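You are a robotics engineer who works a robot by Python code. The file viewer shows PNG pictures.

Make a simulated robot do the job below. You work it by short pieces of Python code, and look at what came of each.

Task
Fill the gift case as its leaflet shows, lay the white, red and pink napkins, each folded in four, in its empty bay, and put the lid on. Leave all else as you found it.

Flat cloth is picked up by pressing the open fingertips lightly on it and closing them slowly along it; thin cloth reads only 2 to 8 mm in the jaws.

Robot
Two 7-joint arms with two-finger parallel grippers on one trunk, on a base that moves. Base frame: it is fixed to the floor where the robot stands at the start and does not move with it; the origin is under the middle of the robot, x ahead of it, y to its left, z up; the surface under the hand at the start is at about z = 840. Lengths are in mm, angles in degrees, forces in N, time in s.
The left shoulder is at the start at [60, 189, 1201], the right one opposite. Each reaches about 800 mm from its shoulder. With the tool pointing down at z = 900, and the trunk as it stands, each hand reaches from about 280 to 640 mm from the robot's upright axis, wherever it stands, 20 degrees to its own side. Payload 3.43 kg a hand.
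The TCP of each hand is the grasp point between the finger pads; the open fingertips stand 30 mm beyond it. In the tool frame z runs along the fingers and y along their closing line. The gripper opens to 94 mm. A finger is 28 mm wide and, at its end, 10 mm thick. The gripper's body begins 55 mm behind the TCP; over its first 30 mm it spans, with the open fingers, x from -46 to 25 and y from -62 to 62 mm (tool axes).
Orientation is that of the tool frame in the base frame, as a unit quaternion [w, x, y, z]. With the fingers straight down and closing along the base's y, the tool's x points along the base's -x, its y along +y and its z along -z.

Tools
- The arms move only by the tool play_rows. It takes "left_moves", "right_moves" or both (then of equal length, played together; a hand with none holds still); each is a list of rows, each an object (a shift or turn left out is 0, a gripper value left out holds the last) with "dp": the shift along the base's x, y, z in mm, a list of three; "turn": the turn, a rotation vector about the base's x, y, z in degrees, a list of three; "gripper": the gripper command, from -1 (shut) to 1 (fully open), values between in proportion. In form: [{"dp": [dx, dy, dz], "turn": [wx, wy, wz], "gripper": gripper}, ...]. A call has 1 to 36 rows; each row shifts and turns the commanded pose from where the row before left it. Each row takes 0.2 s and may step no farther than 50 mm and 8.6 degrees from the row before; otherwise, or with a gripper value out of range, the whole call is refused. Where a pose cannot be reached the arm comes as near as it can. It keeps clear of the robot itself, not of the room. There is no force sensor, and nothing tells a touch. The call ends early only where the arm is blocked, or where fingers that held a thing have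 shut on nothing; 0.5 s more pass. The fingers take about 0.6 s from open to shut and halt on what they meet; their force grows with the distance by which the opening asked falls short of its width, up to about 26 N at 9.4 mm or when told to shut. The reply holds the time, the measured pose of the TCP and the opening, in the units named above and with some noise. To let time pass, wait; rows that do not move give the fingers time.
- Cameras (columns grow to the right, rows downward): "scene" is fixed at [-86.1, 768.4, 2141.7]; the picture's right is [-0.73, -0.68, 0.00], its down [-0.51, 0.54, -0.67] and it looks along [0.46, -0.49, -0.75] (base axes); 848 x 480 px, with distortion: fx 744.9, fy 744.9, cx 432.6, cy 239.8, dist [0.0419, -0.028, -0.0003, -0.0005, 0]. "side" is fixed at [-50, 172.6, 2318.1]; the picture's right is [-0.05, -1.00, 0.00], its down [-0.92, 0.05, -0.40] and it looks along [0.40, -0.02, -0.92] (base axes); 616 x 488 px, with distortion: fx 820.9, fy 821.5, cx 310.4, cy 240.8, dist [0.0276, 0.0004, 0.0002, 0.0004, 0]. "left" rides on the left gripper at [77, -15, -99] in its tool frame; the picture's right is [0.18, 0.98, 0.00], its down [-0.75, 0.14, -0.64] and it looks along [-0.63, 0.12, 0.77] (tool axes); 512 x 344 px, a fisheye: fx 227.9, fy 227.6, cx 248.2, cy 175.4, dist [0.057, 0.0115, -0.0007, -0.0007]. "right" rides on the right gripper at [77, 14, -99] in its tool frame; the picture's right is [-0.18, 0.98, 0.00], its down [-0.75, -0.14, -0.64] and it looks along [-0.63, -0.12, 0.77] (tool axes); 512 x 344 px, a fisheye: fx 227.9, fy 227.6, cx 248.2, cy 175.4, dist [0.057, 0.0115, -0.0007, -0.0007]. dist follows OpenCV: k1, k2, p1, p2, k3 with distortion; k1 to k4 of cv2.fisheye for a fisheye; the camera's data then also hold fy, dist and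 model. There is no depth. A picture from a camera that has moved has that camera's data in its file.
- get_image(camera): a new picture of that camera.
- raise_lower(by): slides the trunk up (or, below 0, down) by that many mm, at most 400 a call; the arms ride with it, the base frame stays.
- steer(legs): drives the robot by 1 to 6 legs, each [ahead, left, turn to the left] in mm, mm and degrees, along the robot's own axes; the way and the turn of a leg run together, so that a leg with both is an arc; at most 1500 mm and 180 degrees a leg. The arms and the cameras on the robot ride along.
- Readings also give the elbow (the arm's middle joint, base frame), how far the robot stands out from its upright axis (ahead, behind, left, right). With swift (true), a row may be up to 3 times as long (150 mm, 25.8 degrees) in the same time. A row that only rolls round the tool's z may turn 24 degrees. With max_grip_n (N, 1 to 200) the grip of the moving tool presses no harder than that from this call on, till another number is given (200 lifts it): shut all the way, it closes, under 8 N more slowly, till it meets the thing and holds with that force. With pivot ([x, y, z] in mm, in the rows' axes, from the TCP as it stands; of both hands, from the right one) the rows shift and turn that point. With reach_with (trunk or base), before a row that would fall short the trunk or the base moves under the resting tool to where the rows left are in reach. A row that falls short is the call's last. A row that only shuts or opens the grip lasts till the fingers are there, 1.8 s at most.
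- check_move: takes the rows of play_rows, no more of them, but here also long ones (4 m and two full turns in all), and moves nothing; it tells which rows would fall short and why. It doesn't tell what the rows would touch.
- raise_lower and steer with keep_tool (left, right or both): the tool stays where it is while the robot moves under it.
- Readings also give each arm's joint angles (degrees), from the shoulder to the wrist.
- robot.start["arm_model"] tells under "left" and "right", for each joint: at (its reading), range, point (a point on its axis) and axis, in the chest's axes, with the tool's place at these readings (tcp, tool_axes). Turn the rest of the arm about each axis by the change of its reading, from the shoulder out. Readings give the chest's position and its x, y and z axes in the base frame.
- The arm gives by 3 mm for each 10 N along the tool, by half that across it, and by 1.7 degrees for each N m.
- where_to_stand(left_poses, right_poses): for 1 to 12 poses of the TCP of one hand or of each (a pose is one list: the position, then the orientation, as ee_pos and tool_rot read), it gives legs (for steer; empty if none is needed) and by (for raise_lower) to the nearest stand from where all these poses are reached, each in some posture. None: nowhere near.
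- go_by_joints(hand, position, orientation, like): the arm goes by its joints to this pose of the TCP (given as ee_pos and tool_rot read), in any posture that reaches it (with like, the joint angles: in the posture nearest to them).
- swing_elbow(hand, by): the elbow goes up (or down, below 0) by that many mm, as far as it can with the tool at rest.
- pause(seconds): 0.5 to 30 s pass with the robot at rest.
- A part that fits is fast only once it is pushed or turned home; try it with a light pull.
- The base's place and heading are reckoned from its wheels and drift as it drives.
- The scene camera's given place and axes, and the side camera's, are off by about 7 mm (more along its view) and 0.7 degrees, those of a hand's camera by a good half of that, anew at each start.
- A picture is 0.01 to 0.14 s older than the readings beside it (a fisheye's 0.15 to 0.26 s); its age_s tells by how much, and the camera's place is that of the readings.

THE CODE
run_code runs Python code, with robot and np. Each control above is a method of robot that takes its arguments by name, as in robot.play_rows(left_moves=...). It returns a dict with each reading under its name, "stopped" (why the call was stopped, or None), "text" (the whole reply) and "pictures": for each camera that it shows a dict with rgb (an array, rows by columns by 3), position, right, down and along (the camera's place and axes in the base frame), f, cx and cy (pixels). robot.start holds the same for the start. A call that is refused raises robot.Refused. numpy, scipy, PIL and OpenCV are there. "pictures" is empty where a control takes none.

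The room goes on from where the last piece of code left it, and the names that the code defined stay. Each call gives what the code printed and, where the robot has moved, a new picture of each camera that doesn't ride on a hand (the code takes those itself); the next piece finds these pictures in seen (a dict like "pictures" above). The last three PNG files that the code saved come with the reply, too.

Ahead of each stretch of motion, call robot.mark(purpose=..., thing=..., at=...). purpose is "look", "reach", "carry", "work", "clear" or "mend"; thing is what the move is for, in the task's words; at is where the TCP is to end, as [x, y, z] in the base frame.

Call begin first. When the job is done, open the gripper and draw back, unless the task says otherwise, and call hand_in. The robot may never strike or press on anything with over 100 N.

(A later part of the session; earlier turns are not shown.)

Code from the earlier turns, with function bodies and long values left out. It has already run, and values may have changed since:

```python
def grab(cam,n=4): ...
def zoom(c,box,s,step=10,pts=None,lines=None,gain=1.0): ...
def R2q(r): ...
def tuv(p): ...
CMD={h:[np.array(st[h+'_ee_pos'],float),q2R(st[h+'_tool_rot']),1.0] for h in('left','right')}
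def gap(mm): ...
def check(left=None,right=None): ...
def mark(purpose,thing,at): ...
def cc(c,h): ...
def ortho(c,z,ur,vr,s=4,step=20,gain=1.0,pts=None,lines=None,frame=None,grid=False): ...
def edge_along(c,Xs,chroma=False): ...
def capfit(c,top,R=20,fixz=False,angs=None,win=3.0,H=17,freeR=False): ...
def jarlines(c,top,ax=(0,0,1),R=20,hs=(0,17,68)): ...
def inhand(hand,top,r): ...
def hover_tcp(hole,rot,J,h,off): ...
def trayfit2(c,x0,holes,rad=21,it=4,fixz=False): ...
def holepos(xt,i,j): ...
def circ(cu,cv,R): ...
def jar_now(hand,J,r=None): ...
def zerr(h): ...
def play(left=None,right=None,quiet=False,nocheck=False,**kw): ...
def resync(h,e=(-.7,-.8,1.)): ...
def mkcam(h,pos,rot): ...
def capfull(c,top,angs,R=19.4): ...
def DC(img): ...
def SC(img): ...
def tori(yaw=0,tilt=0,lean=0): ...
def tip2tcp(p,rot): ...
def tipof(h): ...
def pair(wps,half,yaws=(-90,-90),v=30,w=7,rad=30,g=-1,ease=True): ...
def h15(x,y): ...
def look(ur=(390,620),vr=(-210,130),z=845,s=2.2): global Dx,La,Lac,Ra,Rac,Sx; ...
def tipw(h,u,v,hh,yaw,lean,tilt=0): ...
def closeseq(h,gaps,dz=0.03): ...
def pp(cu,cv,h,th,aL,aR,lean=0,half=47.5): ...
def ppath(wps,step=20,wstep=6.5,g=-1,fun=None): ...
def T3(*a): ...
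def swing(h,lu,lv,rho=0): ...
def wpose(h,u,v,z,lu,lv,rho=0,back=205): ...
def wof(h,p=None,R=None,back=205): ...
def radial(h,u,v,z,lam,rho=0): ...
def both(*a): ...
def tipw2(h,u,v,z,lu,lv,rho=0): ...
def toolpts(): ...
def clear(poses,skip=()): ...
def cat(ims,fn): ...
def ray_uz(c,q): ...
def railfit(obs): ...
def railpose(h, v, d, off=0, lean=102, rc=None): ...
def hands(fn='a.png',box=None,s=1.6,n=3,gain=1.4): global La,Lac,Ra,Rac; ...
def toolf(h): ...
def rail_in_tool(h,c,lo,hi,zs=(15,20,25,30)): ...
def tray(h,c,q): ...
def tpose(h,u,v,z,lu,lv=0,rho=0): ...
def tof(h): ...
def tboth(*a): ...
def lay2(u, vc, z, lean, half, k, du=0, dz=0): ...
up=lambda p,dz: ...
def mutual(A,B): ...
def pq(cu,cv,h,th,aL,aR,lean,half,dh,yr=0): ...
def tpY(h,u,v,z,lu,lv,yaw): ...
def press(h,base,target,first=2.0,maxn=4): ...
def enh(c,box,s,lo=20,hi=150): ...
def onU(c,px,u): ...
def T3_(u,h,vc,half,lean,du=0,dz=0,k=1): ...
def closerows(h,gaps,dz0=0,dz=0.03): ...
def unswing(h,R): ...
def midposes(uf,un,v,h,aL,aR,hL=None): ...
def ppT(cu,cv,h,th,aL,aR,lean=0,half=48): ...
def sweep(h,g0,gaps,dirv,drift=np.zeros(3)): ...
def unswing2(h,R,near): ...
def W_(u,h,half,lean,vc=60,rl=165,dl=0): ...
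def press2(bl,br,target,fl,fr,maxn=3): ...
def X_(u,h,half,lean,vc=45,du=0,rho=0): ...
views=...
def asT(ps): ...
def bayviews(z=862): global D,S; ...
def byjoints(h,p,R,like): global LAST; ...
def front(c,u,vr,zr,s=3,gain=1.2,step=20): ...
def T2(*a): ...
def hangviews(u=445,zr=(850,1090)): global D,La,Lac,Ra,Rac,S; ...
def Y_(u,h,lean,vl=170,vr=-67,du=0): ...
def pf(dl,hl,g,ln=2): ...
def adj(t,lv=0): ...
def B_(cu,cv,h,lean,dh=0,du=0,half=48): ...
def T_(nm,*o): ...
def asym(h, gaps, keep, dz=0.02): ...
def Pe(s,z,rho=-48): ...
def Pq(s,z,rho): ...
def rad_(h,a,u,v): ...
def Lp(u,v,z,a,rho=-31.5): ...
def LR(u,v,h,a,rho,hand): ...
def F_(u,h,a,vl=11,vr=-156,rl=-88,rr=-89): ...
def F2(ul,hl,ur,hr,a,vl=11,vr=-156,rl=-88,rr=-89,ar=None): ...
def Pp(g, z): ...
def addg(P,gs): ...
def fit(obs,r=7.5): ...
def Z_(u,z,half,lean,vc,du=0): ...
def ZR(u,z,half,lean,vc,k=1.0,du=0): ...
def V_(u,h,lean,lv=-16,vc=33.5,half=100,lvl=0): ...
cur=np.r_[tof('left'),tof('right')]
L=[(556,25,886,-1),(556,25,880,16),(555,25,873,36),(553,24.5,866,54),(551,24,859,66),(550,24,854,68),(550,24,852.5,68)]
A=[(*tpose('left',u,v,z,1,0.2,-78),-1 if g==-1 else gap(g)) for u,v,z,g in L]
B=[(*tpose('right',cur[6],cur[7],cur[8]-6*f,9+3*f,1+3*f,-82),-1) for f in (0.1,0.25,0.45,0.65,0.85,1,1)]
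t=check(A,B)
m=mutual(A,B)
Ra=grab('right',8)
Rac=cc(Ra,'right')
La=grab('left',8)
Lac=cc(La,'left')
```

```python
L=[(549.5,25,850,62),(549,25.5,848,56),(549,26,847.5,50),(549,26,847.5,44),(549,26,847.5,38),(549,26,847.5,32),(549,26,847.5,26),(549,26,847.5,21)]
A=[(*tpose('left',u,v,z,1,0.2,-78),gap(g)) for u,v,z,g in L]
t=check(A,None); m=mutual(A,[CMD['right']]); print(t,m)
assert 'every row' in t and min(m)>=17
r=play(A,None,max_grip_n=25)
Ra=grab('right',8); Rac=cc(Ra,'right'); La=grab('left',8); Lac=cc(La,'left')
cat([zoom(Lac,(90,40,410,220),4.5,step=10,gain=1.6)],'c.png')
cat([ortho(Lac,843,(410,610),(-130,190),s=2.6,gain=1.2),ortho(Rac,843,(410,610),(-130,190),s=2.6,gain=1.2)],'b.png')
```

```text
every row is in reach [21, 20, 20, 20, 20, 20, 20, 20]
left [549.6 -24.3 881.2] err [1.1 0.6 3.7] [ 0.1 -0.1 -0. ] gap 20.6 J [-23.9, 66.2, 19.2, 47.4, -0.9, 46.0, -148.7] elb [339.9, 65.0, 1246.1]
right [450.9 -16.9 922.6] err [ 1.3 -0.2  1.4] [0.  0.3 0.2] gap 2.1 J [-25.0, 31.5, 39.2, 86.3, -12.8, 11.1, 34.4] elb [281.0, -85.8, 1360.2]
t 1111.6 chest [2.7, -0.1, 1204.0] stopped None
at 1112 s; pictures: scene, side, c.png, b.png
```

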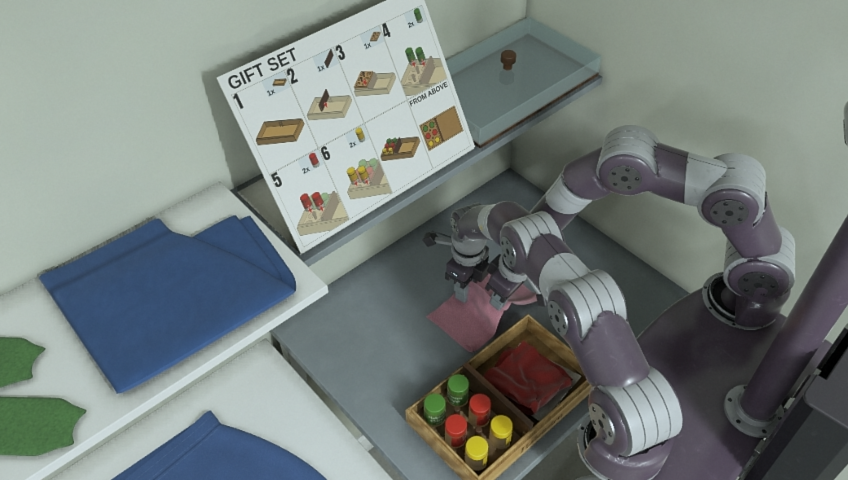

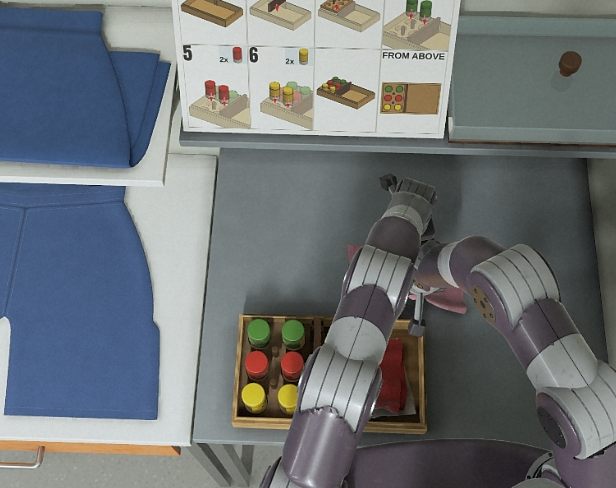

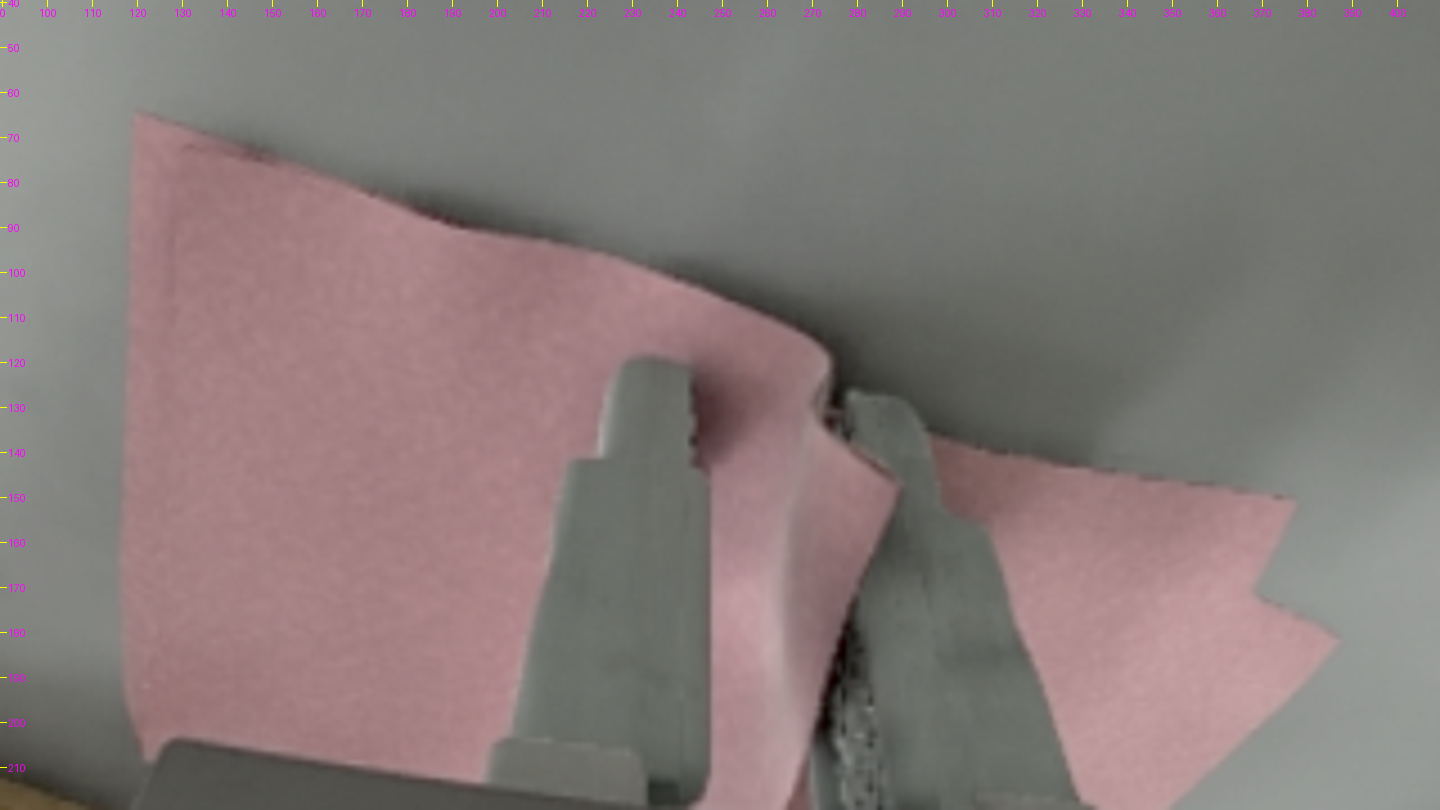

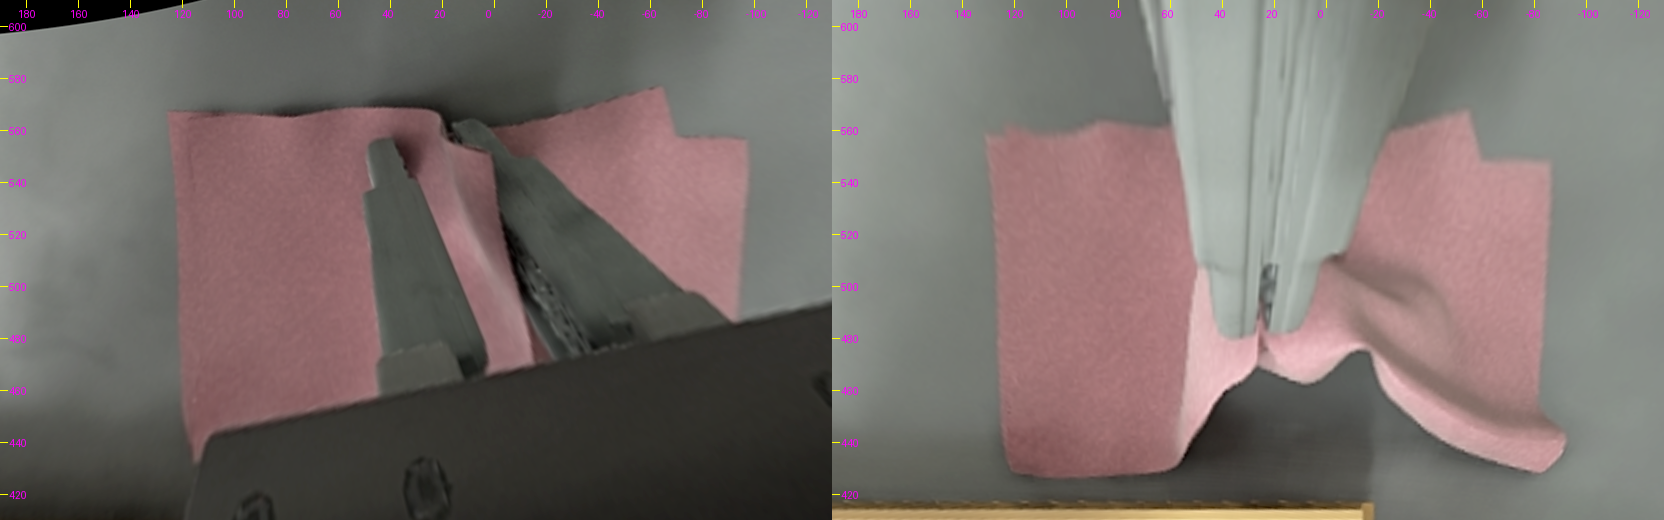

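```python
print(tuv(CMD['left'][1].apply([0,1,0])+np.zeros(3))-tuv(np.zeros(3)))
mark('work','pink napkin',CMD['left'][0])
press('left',3.5,1.2,first=6.8,maxn=3)
z0=tof('left')[2]
A=[(*tpose('left',549,26-11*f,z0,1,0.2,-78-9*f),gap(21+35*f)) for f in np.arange(1,10)/9]
t=check(A,None); m=mutual(A,[CMD['right']]); print(t,m)
assert 'every row' in t and min(m)>=17
r=play(A,None,max_grip_n=25)
Ra=grab('right',8); Rac=cc(Ra,'right'); La=grab('left',8); Lac=cc(La,'left')
cat([zoom(Lac,(90,40,410,220),4.5,step=10,gain=1.6)],'c.png')
cat([ortho(Lac,843,(410,610),(-130,190),s=2.6,gain=1.2),ortho(Rac,843,(410,610),(-130,190),s=2.6,gain=1.2)],'b.png')
```

```text
[ 0.2 -1.   0. ]
left cmd 870.7 rep 875.6 over 1.4
every row is in reach [24, 24, 24, 24, 23, 23, 22, 22, 22]
left [548.8 -34.7 875. ] err [1.3 1.1 4.3] [-0.2 -0.   0. ] gap 56.0 J [-24.8, 71.6, 11.0, 51.1, -0.5, 45.2, -157.2] elb [344.0, 58.0, 1242.9]
right [451.  -16.9 922.4] err [ 1.4 -0.2  1.2] [0.  0.3 0.2] gap 2.2 J [-25.0, 30.7, 41.8, 84.1, -12.4, 11.4, 34.1] elb [280.1, -86.0, 1359.1]
t 1114.7 chest [2.5, -0.0, 1207.0] stopped None
at 1115 s; pictures: scene, side, c.png, b.png
```

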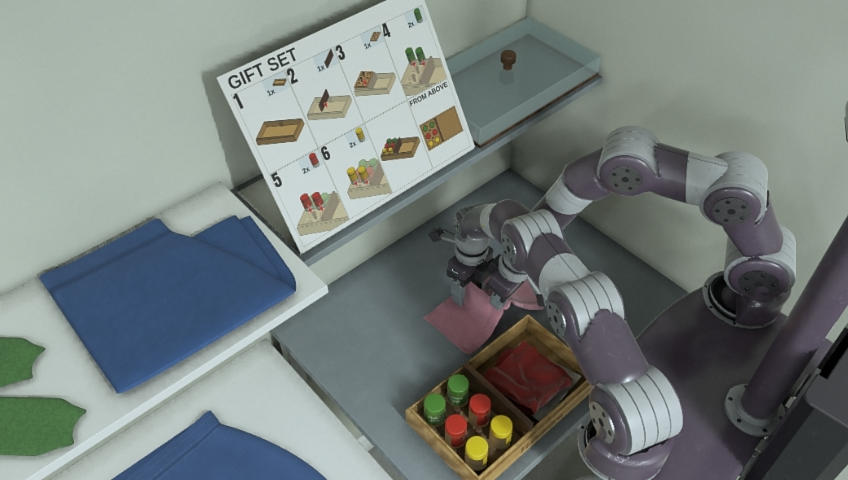

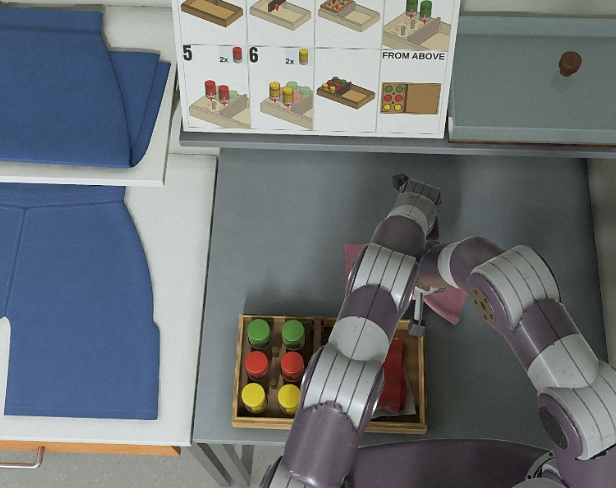

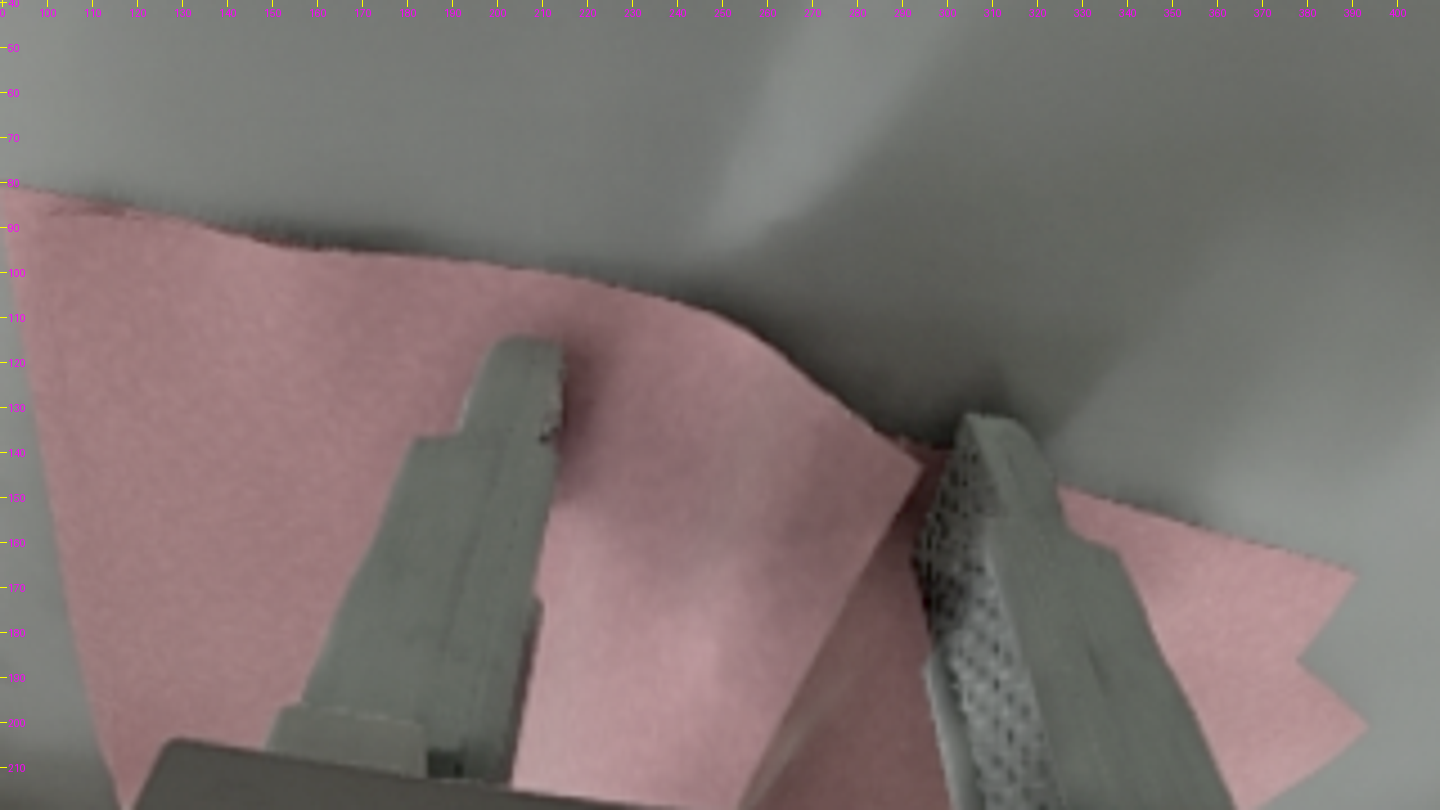

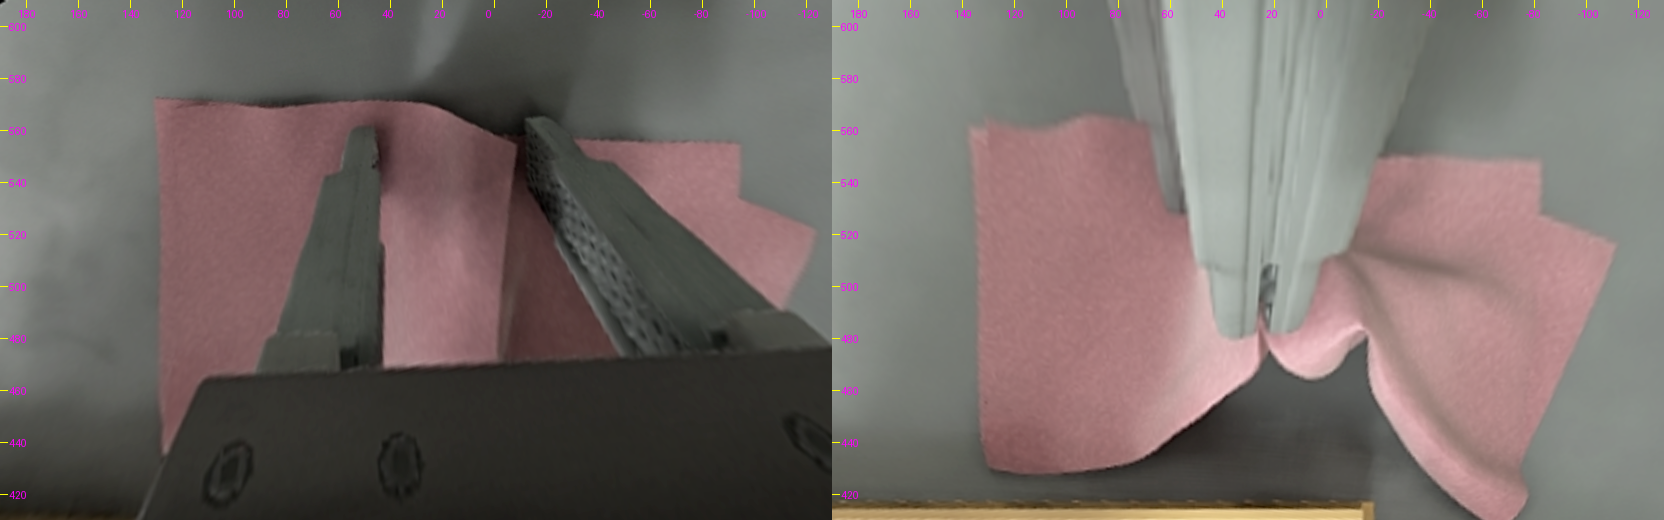

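```python
S=SC(grab('scene',8)); D=DC(grab('side',8))
cat([zoom(S,(415,265,555,365),6.5,step=10,gain=1.3),zoom(D,(400,250,490,335),7.5,step=10,gain=1.3)],'a.png')
cat([zoom(Rac,(70,40,400,220),4.6,step=10,gain=1.0)],'c.png')
cat([zoom(Lac,(60,60,420,240),4.2,step=10,gain=1.4)],'b.png')
```

```text
at 1115 s; pictures: a.png, c.png, b.png
```

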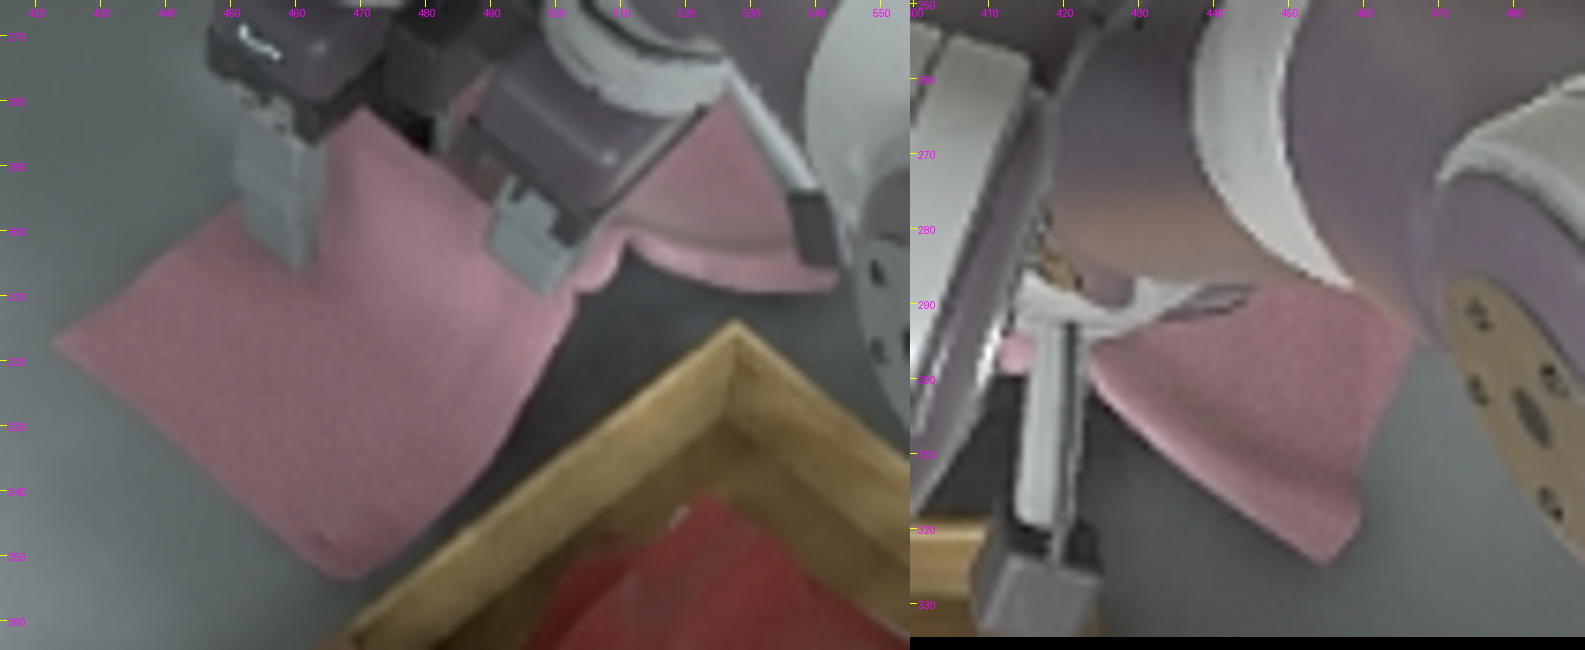

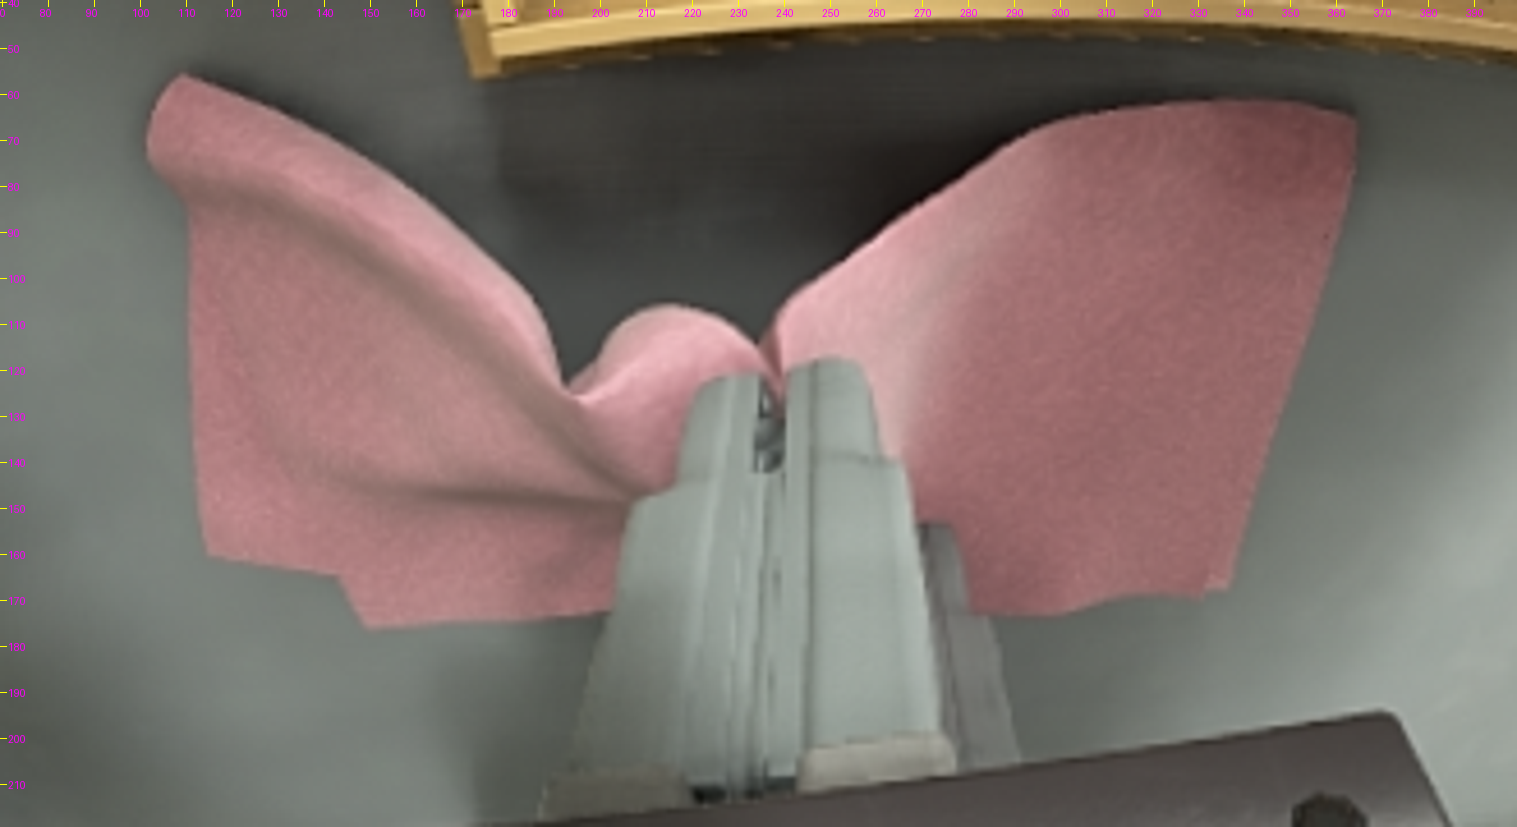

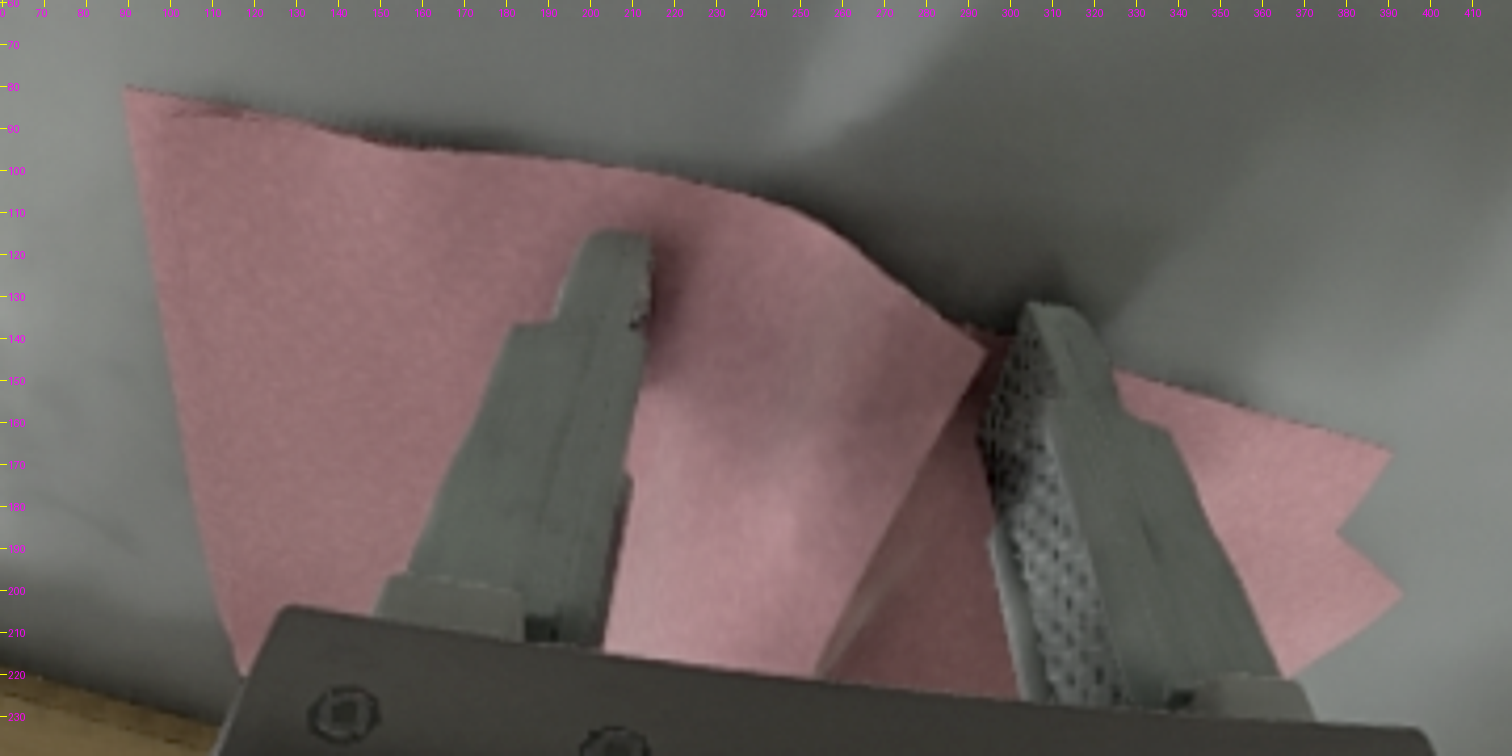

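```python
cur=np.r_[tof('left'),tof('right')]; print(cur.round(1))
def lfix(P0,g,rho,z,side=+1):
    # left-hand pose with one finger's inner face fixed at P0 (side=+1: finger on +v)
    R=swing('left',1,0.2,rho); y=tuv(R.apply([0,1,0]))[:2]-tuv(np.zeros(3))[:2]; y/=np.linalg.norm(y)   # y points to -v
    c=np.array(P0)+side*y*g/2
    return (*tpose('left',c[0],c[1],z,1,0.2,rho),gap(g))
y=tuv(CMD['left'][1].apply([0,1,0]))[:2]; P0=cur[:2]-y*28; print(P0)
A=[lfix(P0,56+36*f,-87-5*f,cur[2]) for f in np.arange(1,10)/9]
B=[(*tpose('right',cur[6]-2*f,cur[7]-4*f,cur[8]-4*f,12+2*f,4+2*f,-82-4*f),-1) for f in np.arange(1,10)/9]
t=check(A,B); m=mutual(A,B); print(t,m,clear(B))
assert 'every row' in t and min(m)>=17
r=play(A,B,max_grip_n=25)
Ra=grab('right',8); Rac=cc(Ra,'right'); La=grab('left',8); Lac=cc(La,'left')
cat([zoom(Lac,(60,60,420,240),4.2,step=10,gain=1.4)],'c.png')
cat([ortho(Lac,843,(390,600),(-150,170),s=2.6,gain=1.2),ortho(Rac,843,(390,600),(-150,170),s=2.6,gain=1.2)],'b.png')
cat([zoom(Rac,(70,30,400,220),4.6,step=10,gain=1.0)],'a.png')
```

```text
[549.   15.  840.7   1.    0.2 -87.  455.5  27.  892.   12.    4.  -82. ]
[547.5  43. ]
every row is in reach [22, 22, 22, 22, 22, 23, 23, 23, 23] {'shelf': (119, 0), 'leaflet': (127, 0), 'wshelf': (362, 0), 'wall': (287, 8), 'case': (31, 4), 'jars': (115, 0), 'table': (43, 8)}
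left [543.9 -52.2 875.1] err [1.1 1.3 4.4] [-0.3  0.2 -0.2] gap 91.4 J [-26.6, 72.8, 10.2, 49.7, -0.3, 46.4, -160.6] elb [340.0, 47.8, 1240.0]
right [447.9 -21.3 917.8] err [1.7 0.1 0.9] [ 0.1  0.1 -0.1] gap 2.2 J [-24.3, 28.1, 46.3, 84.4, -15.6, 6.1, 40.9] elb [276.0, -90.8, 1356.8]
t 1117.0 chest [2.6, -0.1, 1207.1] stopped None
at 1117 s; pictures: scene, side, c.png, b.png, a.png
```

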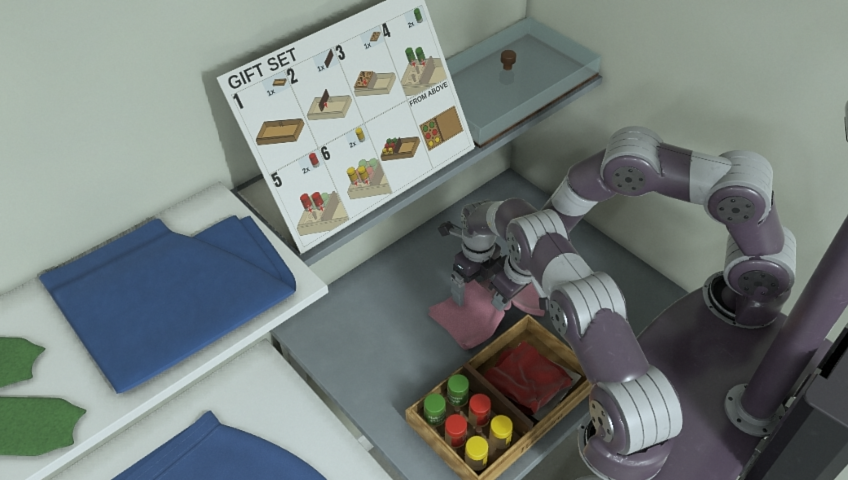

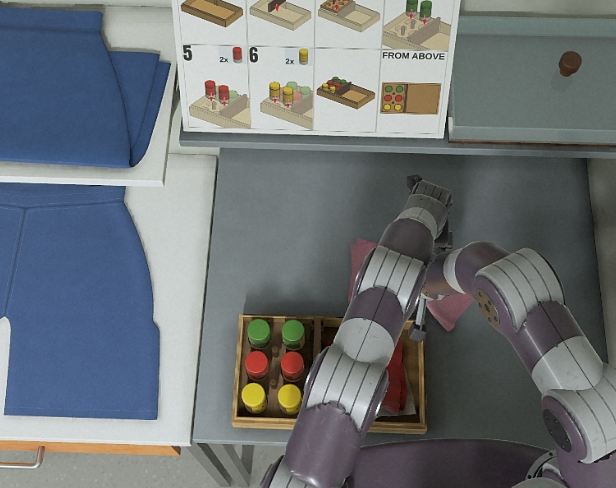

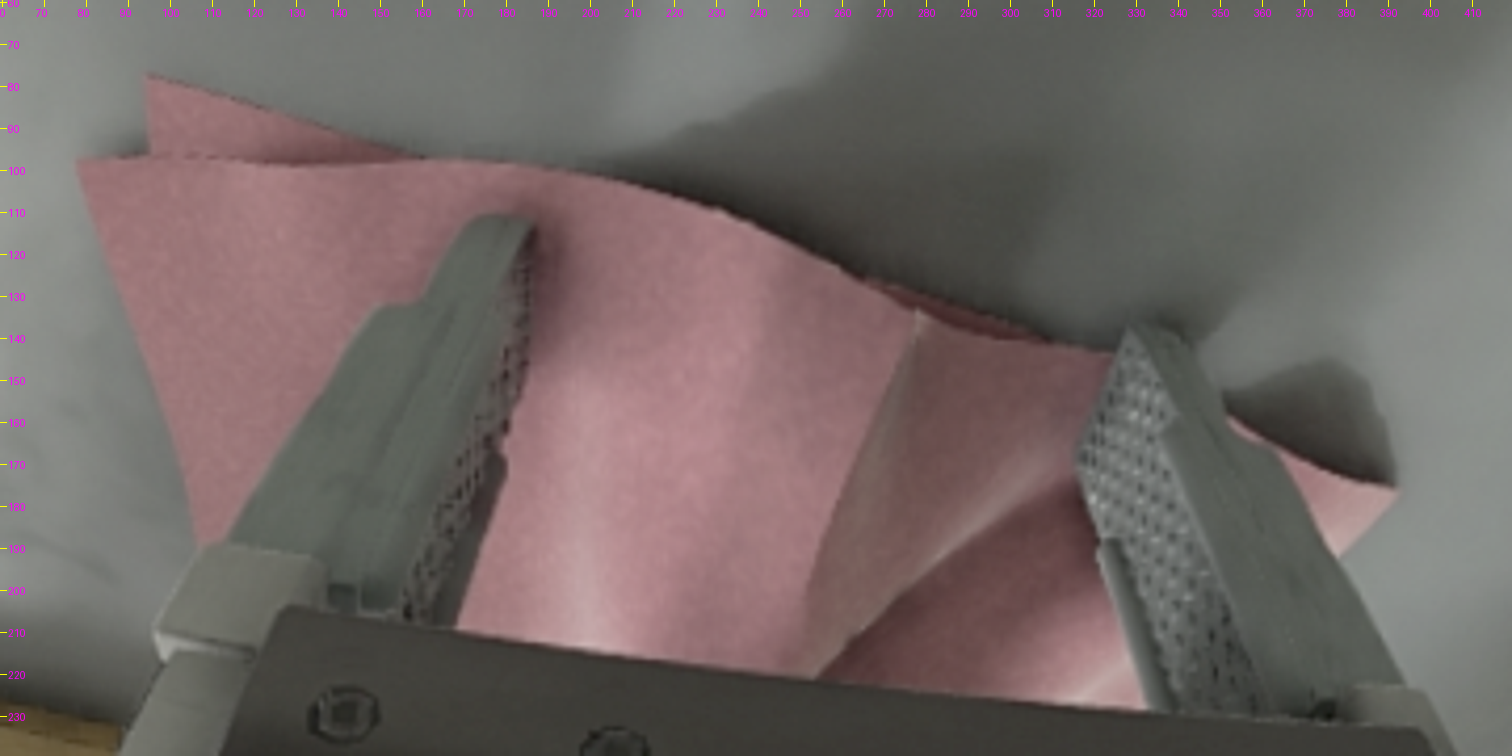

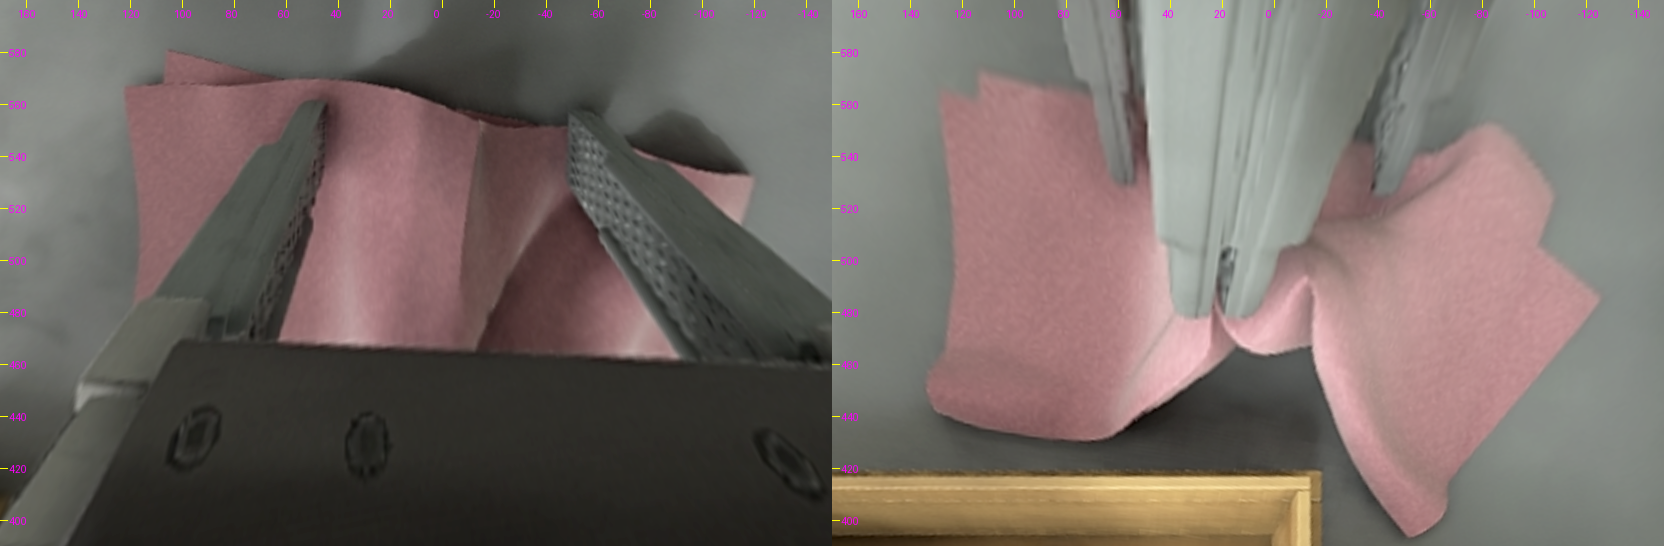

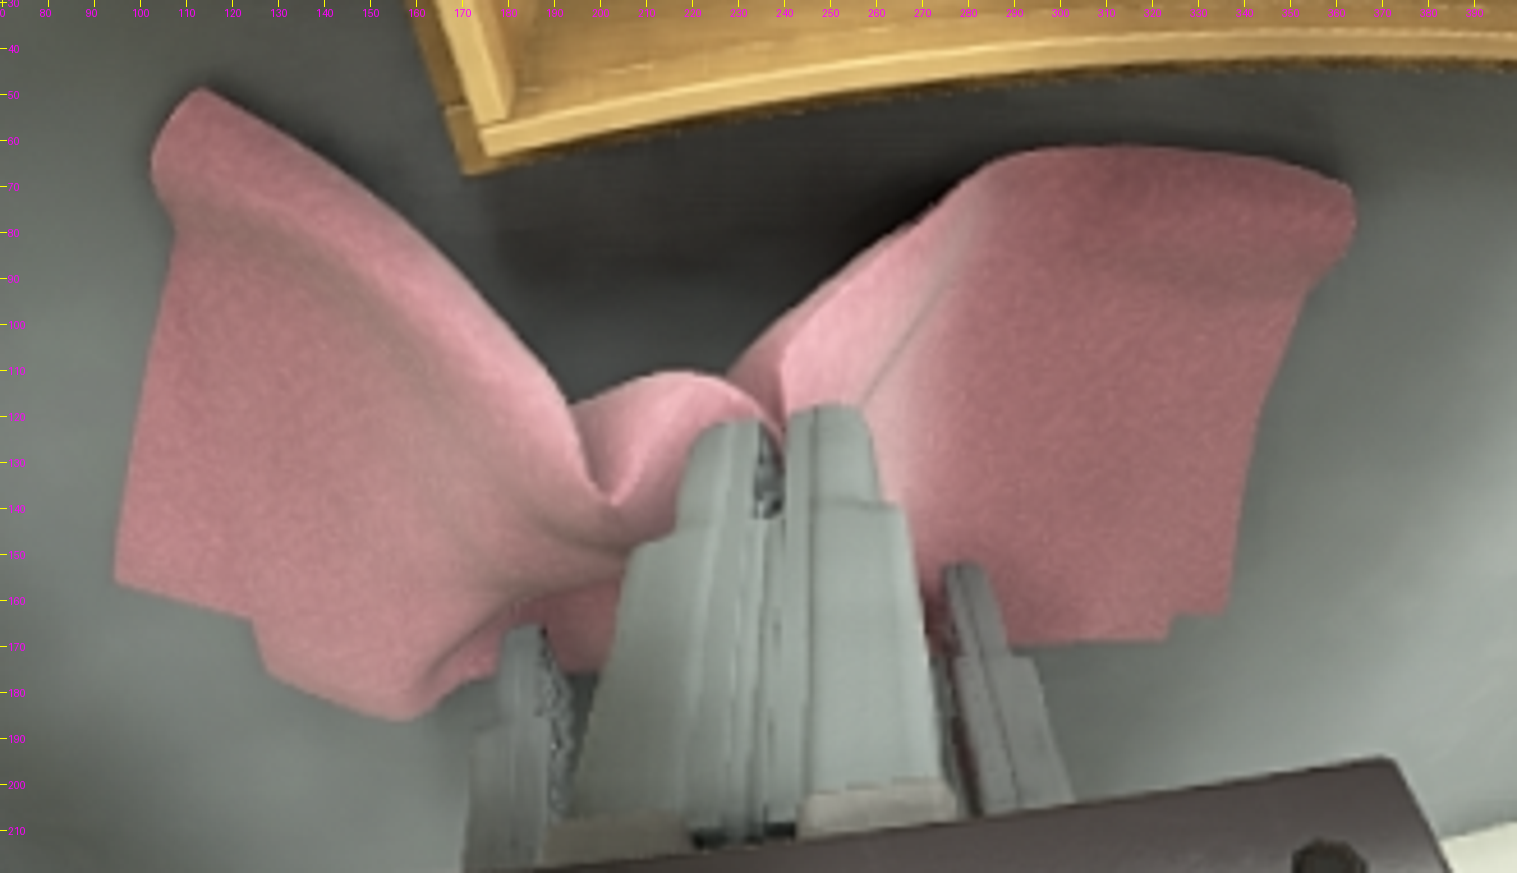

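```python
cur=np.r_[tof('left'),tof('right')]; print(cur.round(1))
w0=[cur,(545,-3.5,866,1,0.2,-92, 453.5,23,876,14,6,-86)]
A0,B0=ppath(w0,step=9,wstep=6,fun=tboth)
A0=[(p,R,gap(92)) for p,R,_ in A0]; B0=[(p,R,-1) for p,R,_ in B0]
A0.append((*tpose('left',545,-3.5,876,1,0.2,-92),gap(92))); B0.append((B0[-1][0],B0[-1][1],gap(24)))
w1=[(545,-3.5,876,1,0.2,-92, 453.5,23,876,14,6,-86),(547,10,892,1,0.2,-90, 452,20,900,14,6,-86),(545,70,888,1,0,-86, 452,-25,902,10,3,-90),(515,100,875,1,0,-84, 452,-68,882,5,1,-96),(502,102,866,1,0,-83, 452,-80,868,3,0,-100)]
A1,B1=ppath(w1,step=18,wstep=6,fun=tboth); n=len(A1)
A1=[(p,R,gap(max(0,92-92*max(0,i-2)/(n-5)))) for i,(p,R,_) in enumerate(A1)]; B1=[(p,R,gap(24 if i<5 else 0)) for i,(p,R,_) in enumerate(B1)]
A=A0+A1; B=B0+B1
t=check(A,B); m=mutual(A,B); print(len(A),t,m); print(clear(A)); print(clear(B))
assert 'every row' in t and min(m)>=17
mark('mend','pink napkin',A[-1][0])
r=play(A,B,max_grip_n=25)
views((380,600),(-150,170),843)
```

```text
[545.9  -3.  840.7   1.    0.2 -92.  453.5  23.  888.   14.    6.  -86. ]
17 every row is in reach [23, 24, 23, 26, 26, 24, 23, 23, 25, 35, 25, 28, 14, 24, 50, 58, 57]
{'shelf': (60, 8), 'leaflet': (75, 8), 'wshelf': (270, 14), 'wall': (274, 2), 'case': (70, 16), 'jars': (70, 16), 'table': (3, 0)}
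{'shelf': (99, 14), 'leaflet': (118, 12), 'wshelf': (377, 7), 'wall': (192, 16), 'case': (26, 4), 'jars': (112, 4), 'table': (27, 16)}
Traceback (most recent call last):
  File "code508", line 11, in <module>
    assert 'every row' in t and min(m)>=17
           ^^^^^^^^^^^^^^^^^^^^^^^^^^^^^^^
AssertionError
at 1117 s; pictures: scene, side
```

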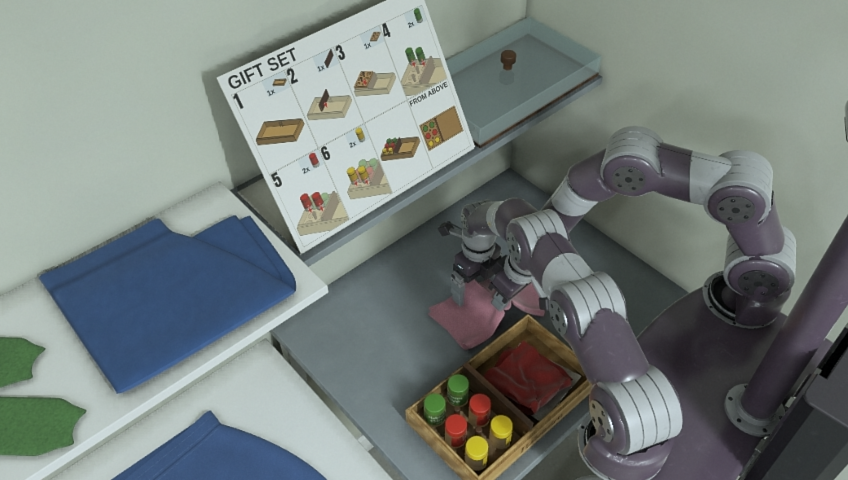

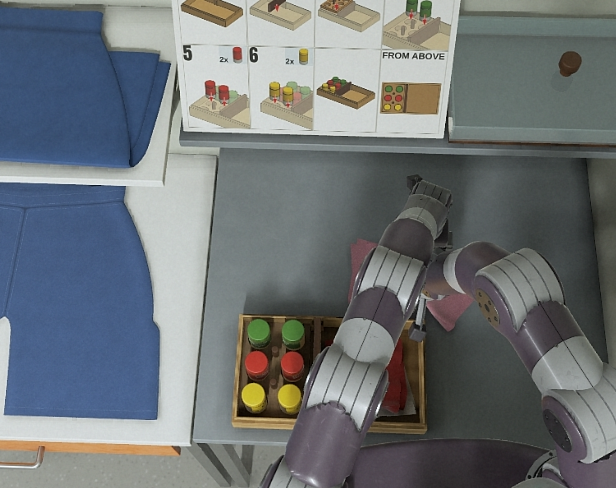

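```python
w1=[(545,-3.5,876,1,0.2,-92, 453.5,23,876,14,6,-86),(549,10,892,1,0.2,-90, 450,18,900,14,6,-86),(552,70,888,1,0,-86, 447,-32,902,13,4,-89),(532,104,877,1,0,-84, 450,-72,884,7,2,-96),(502,102,866,1,0,-83, 452,-80,868,3,0,-100)]
A1,B1=ppath(w1,step=18,wstep=6,fun=tboth); n=len(A1)
A1=[(p,R,gap(max(0,92-92*max(0,i-2)/(n-5)))) for i,(p,R,_) in enumerate(A1)]; B1=[(p,R,gap(24 if i<5 else 0)) for i,(p,R,_) in enumerate(B1)]
A=A0+A1; B=B0+B1
t=check(A,B); m=mutual(A,B); print(len(A),t,m); print(clear(A)); print(clear(B))
assert 'every row' in t and min(m)>=17
mark('mend','pink napkin',A[-1][0])
r=play(A,B,max_grip_n=25)
views((380,600),(-150,170),843)
```

```text
17 every row is in reach [23, 24, 23, 26, 26, 24, 24, 25, 32, 42, 44, 39, 34, 53, 62, 63, 57]
{'shelf': (60, 8), 'leaflet': (75, 8), 'wshelf': (266, 13), 'wall': (274, 2), 'case': (70, 16), 'jars': (70, 16), 'table': (3, 0)}
{'shelf': (104, 15), 'leaflet': (131, 14), 'wshelf': (377, 0), 'wall': (192, 16), 'case': (26, 4), 'jars': (112, 4), 'table': (27, 16)}
left [509.9  55.7 899.4] err [1.1 0.5 3.4] [ 0.1 -0.   0. ] gap 0.0 J [-16.7, 52.0, 22.3, 72.9, -0.8, 31.6, -161.0] elb [335.0, 106.0, 1315.1]
right [ 443.  -120.9  898.7] err [1.9 0.4 0.7] [0.1 0.2 0.2] gap 0.0 J [-10.5, 36.1, 36.9, 87.9, -2.4, 16.3, 27.8] elb [311.0, -141.9, 1349.0]
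t 1121.0 chest [2.7, -0.1, 1207.0] stopped None
at 1121 s; pictures: scene, side, a.png, b.png, c.png
```

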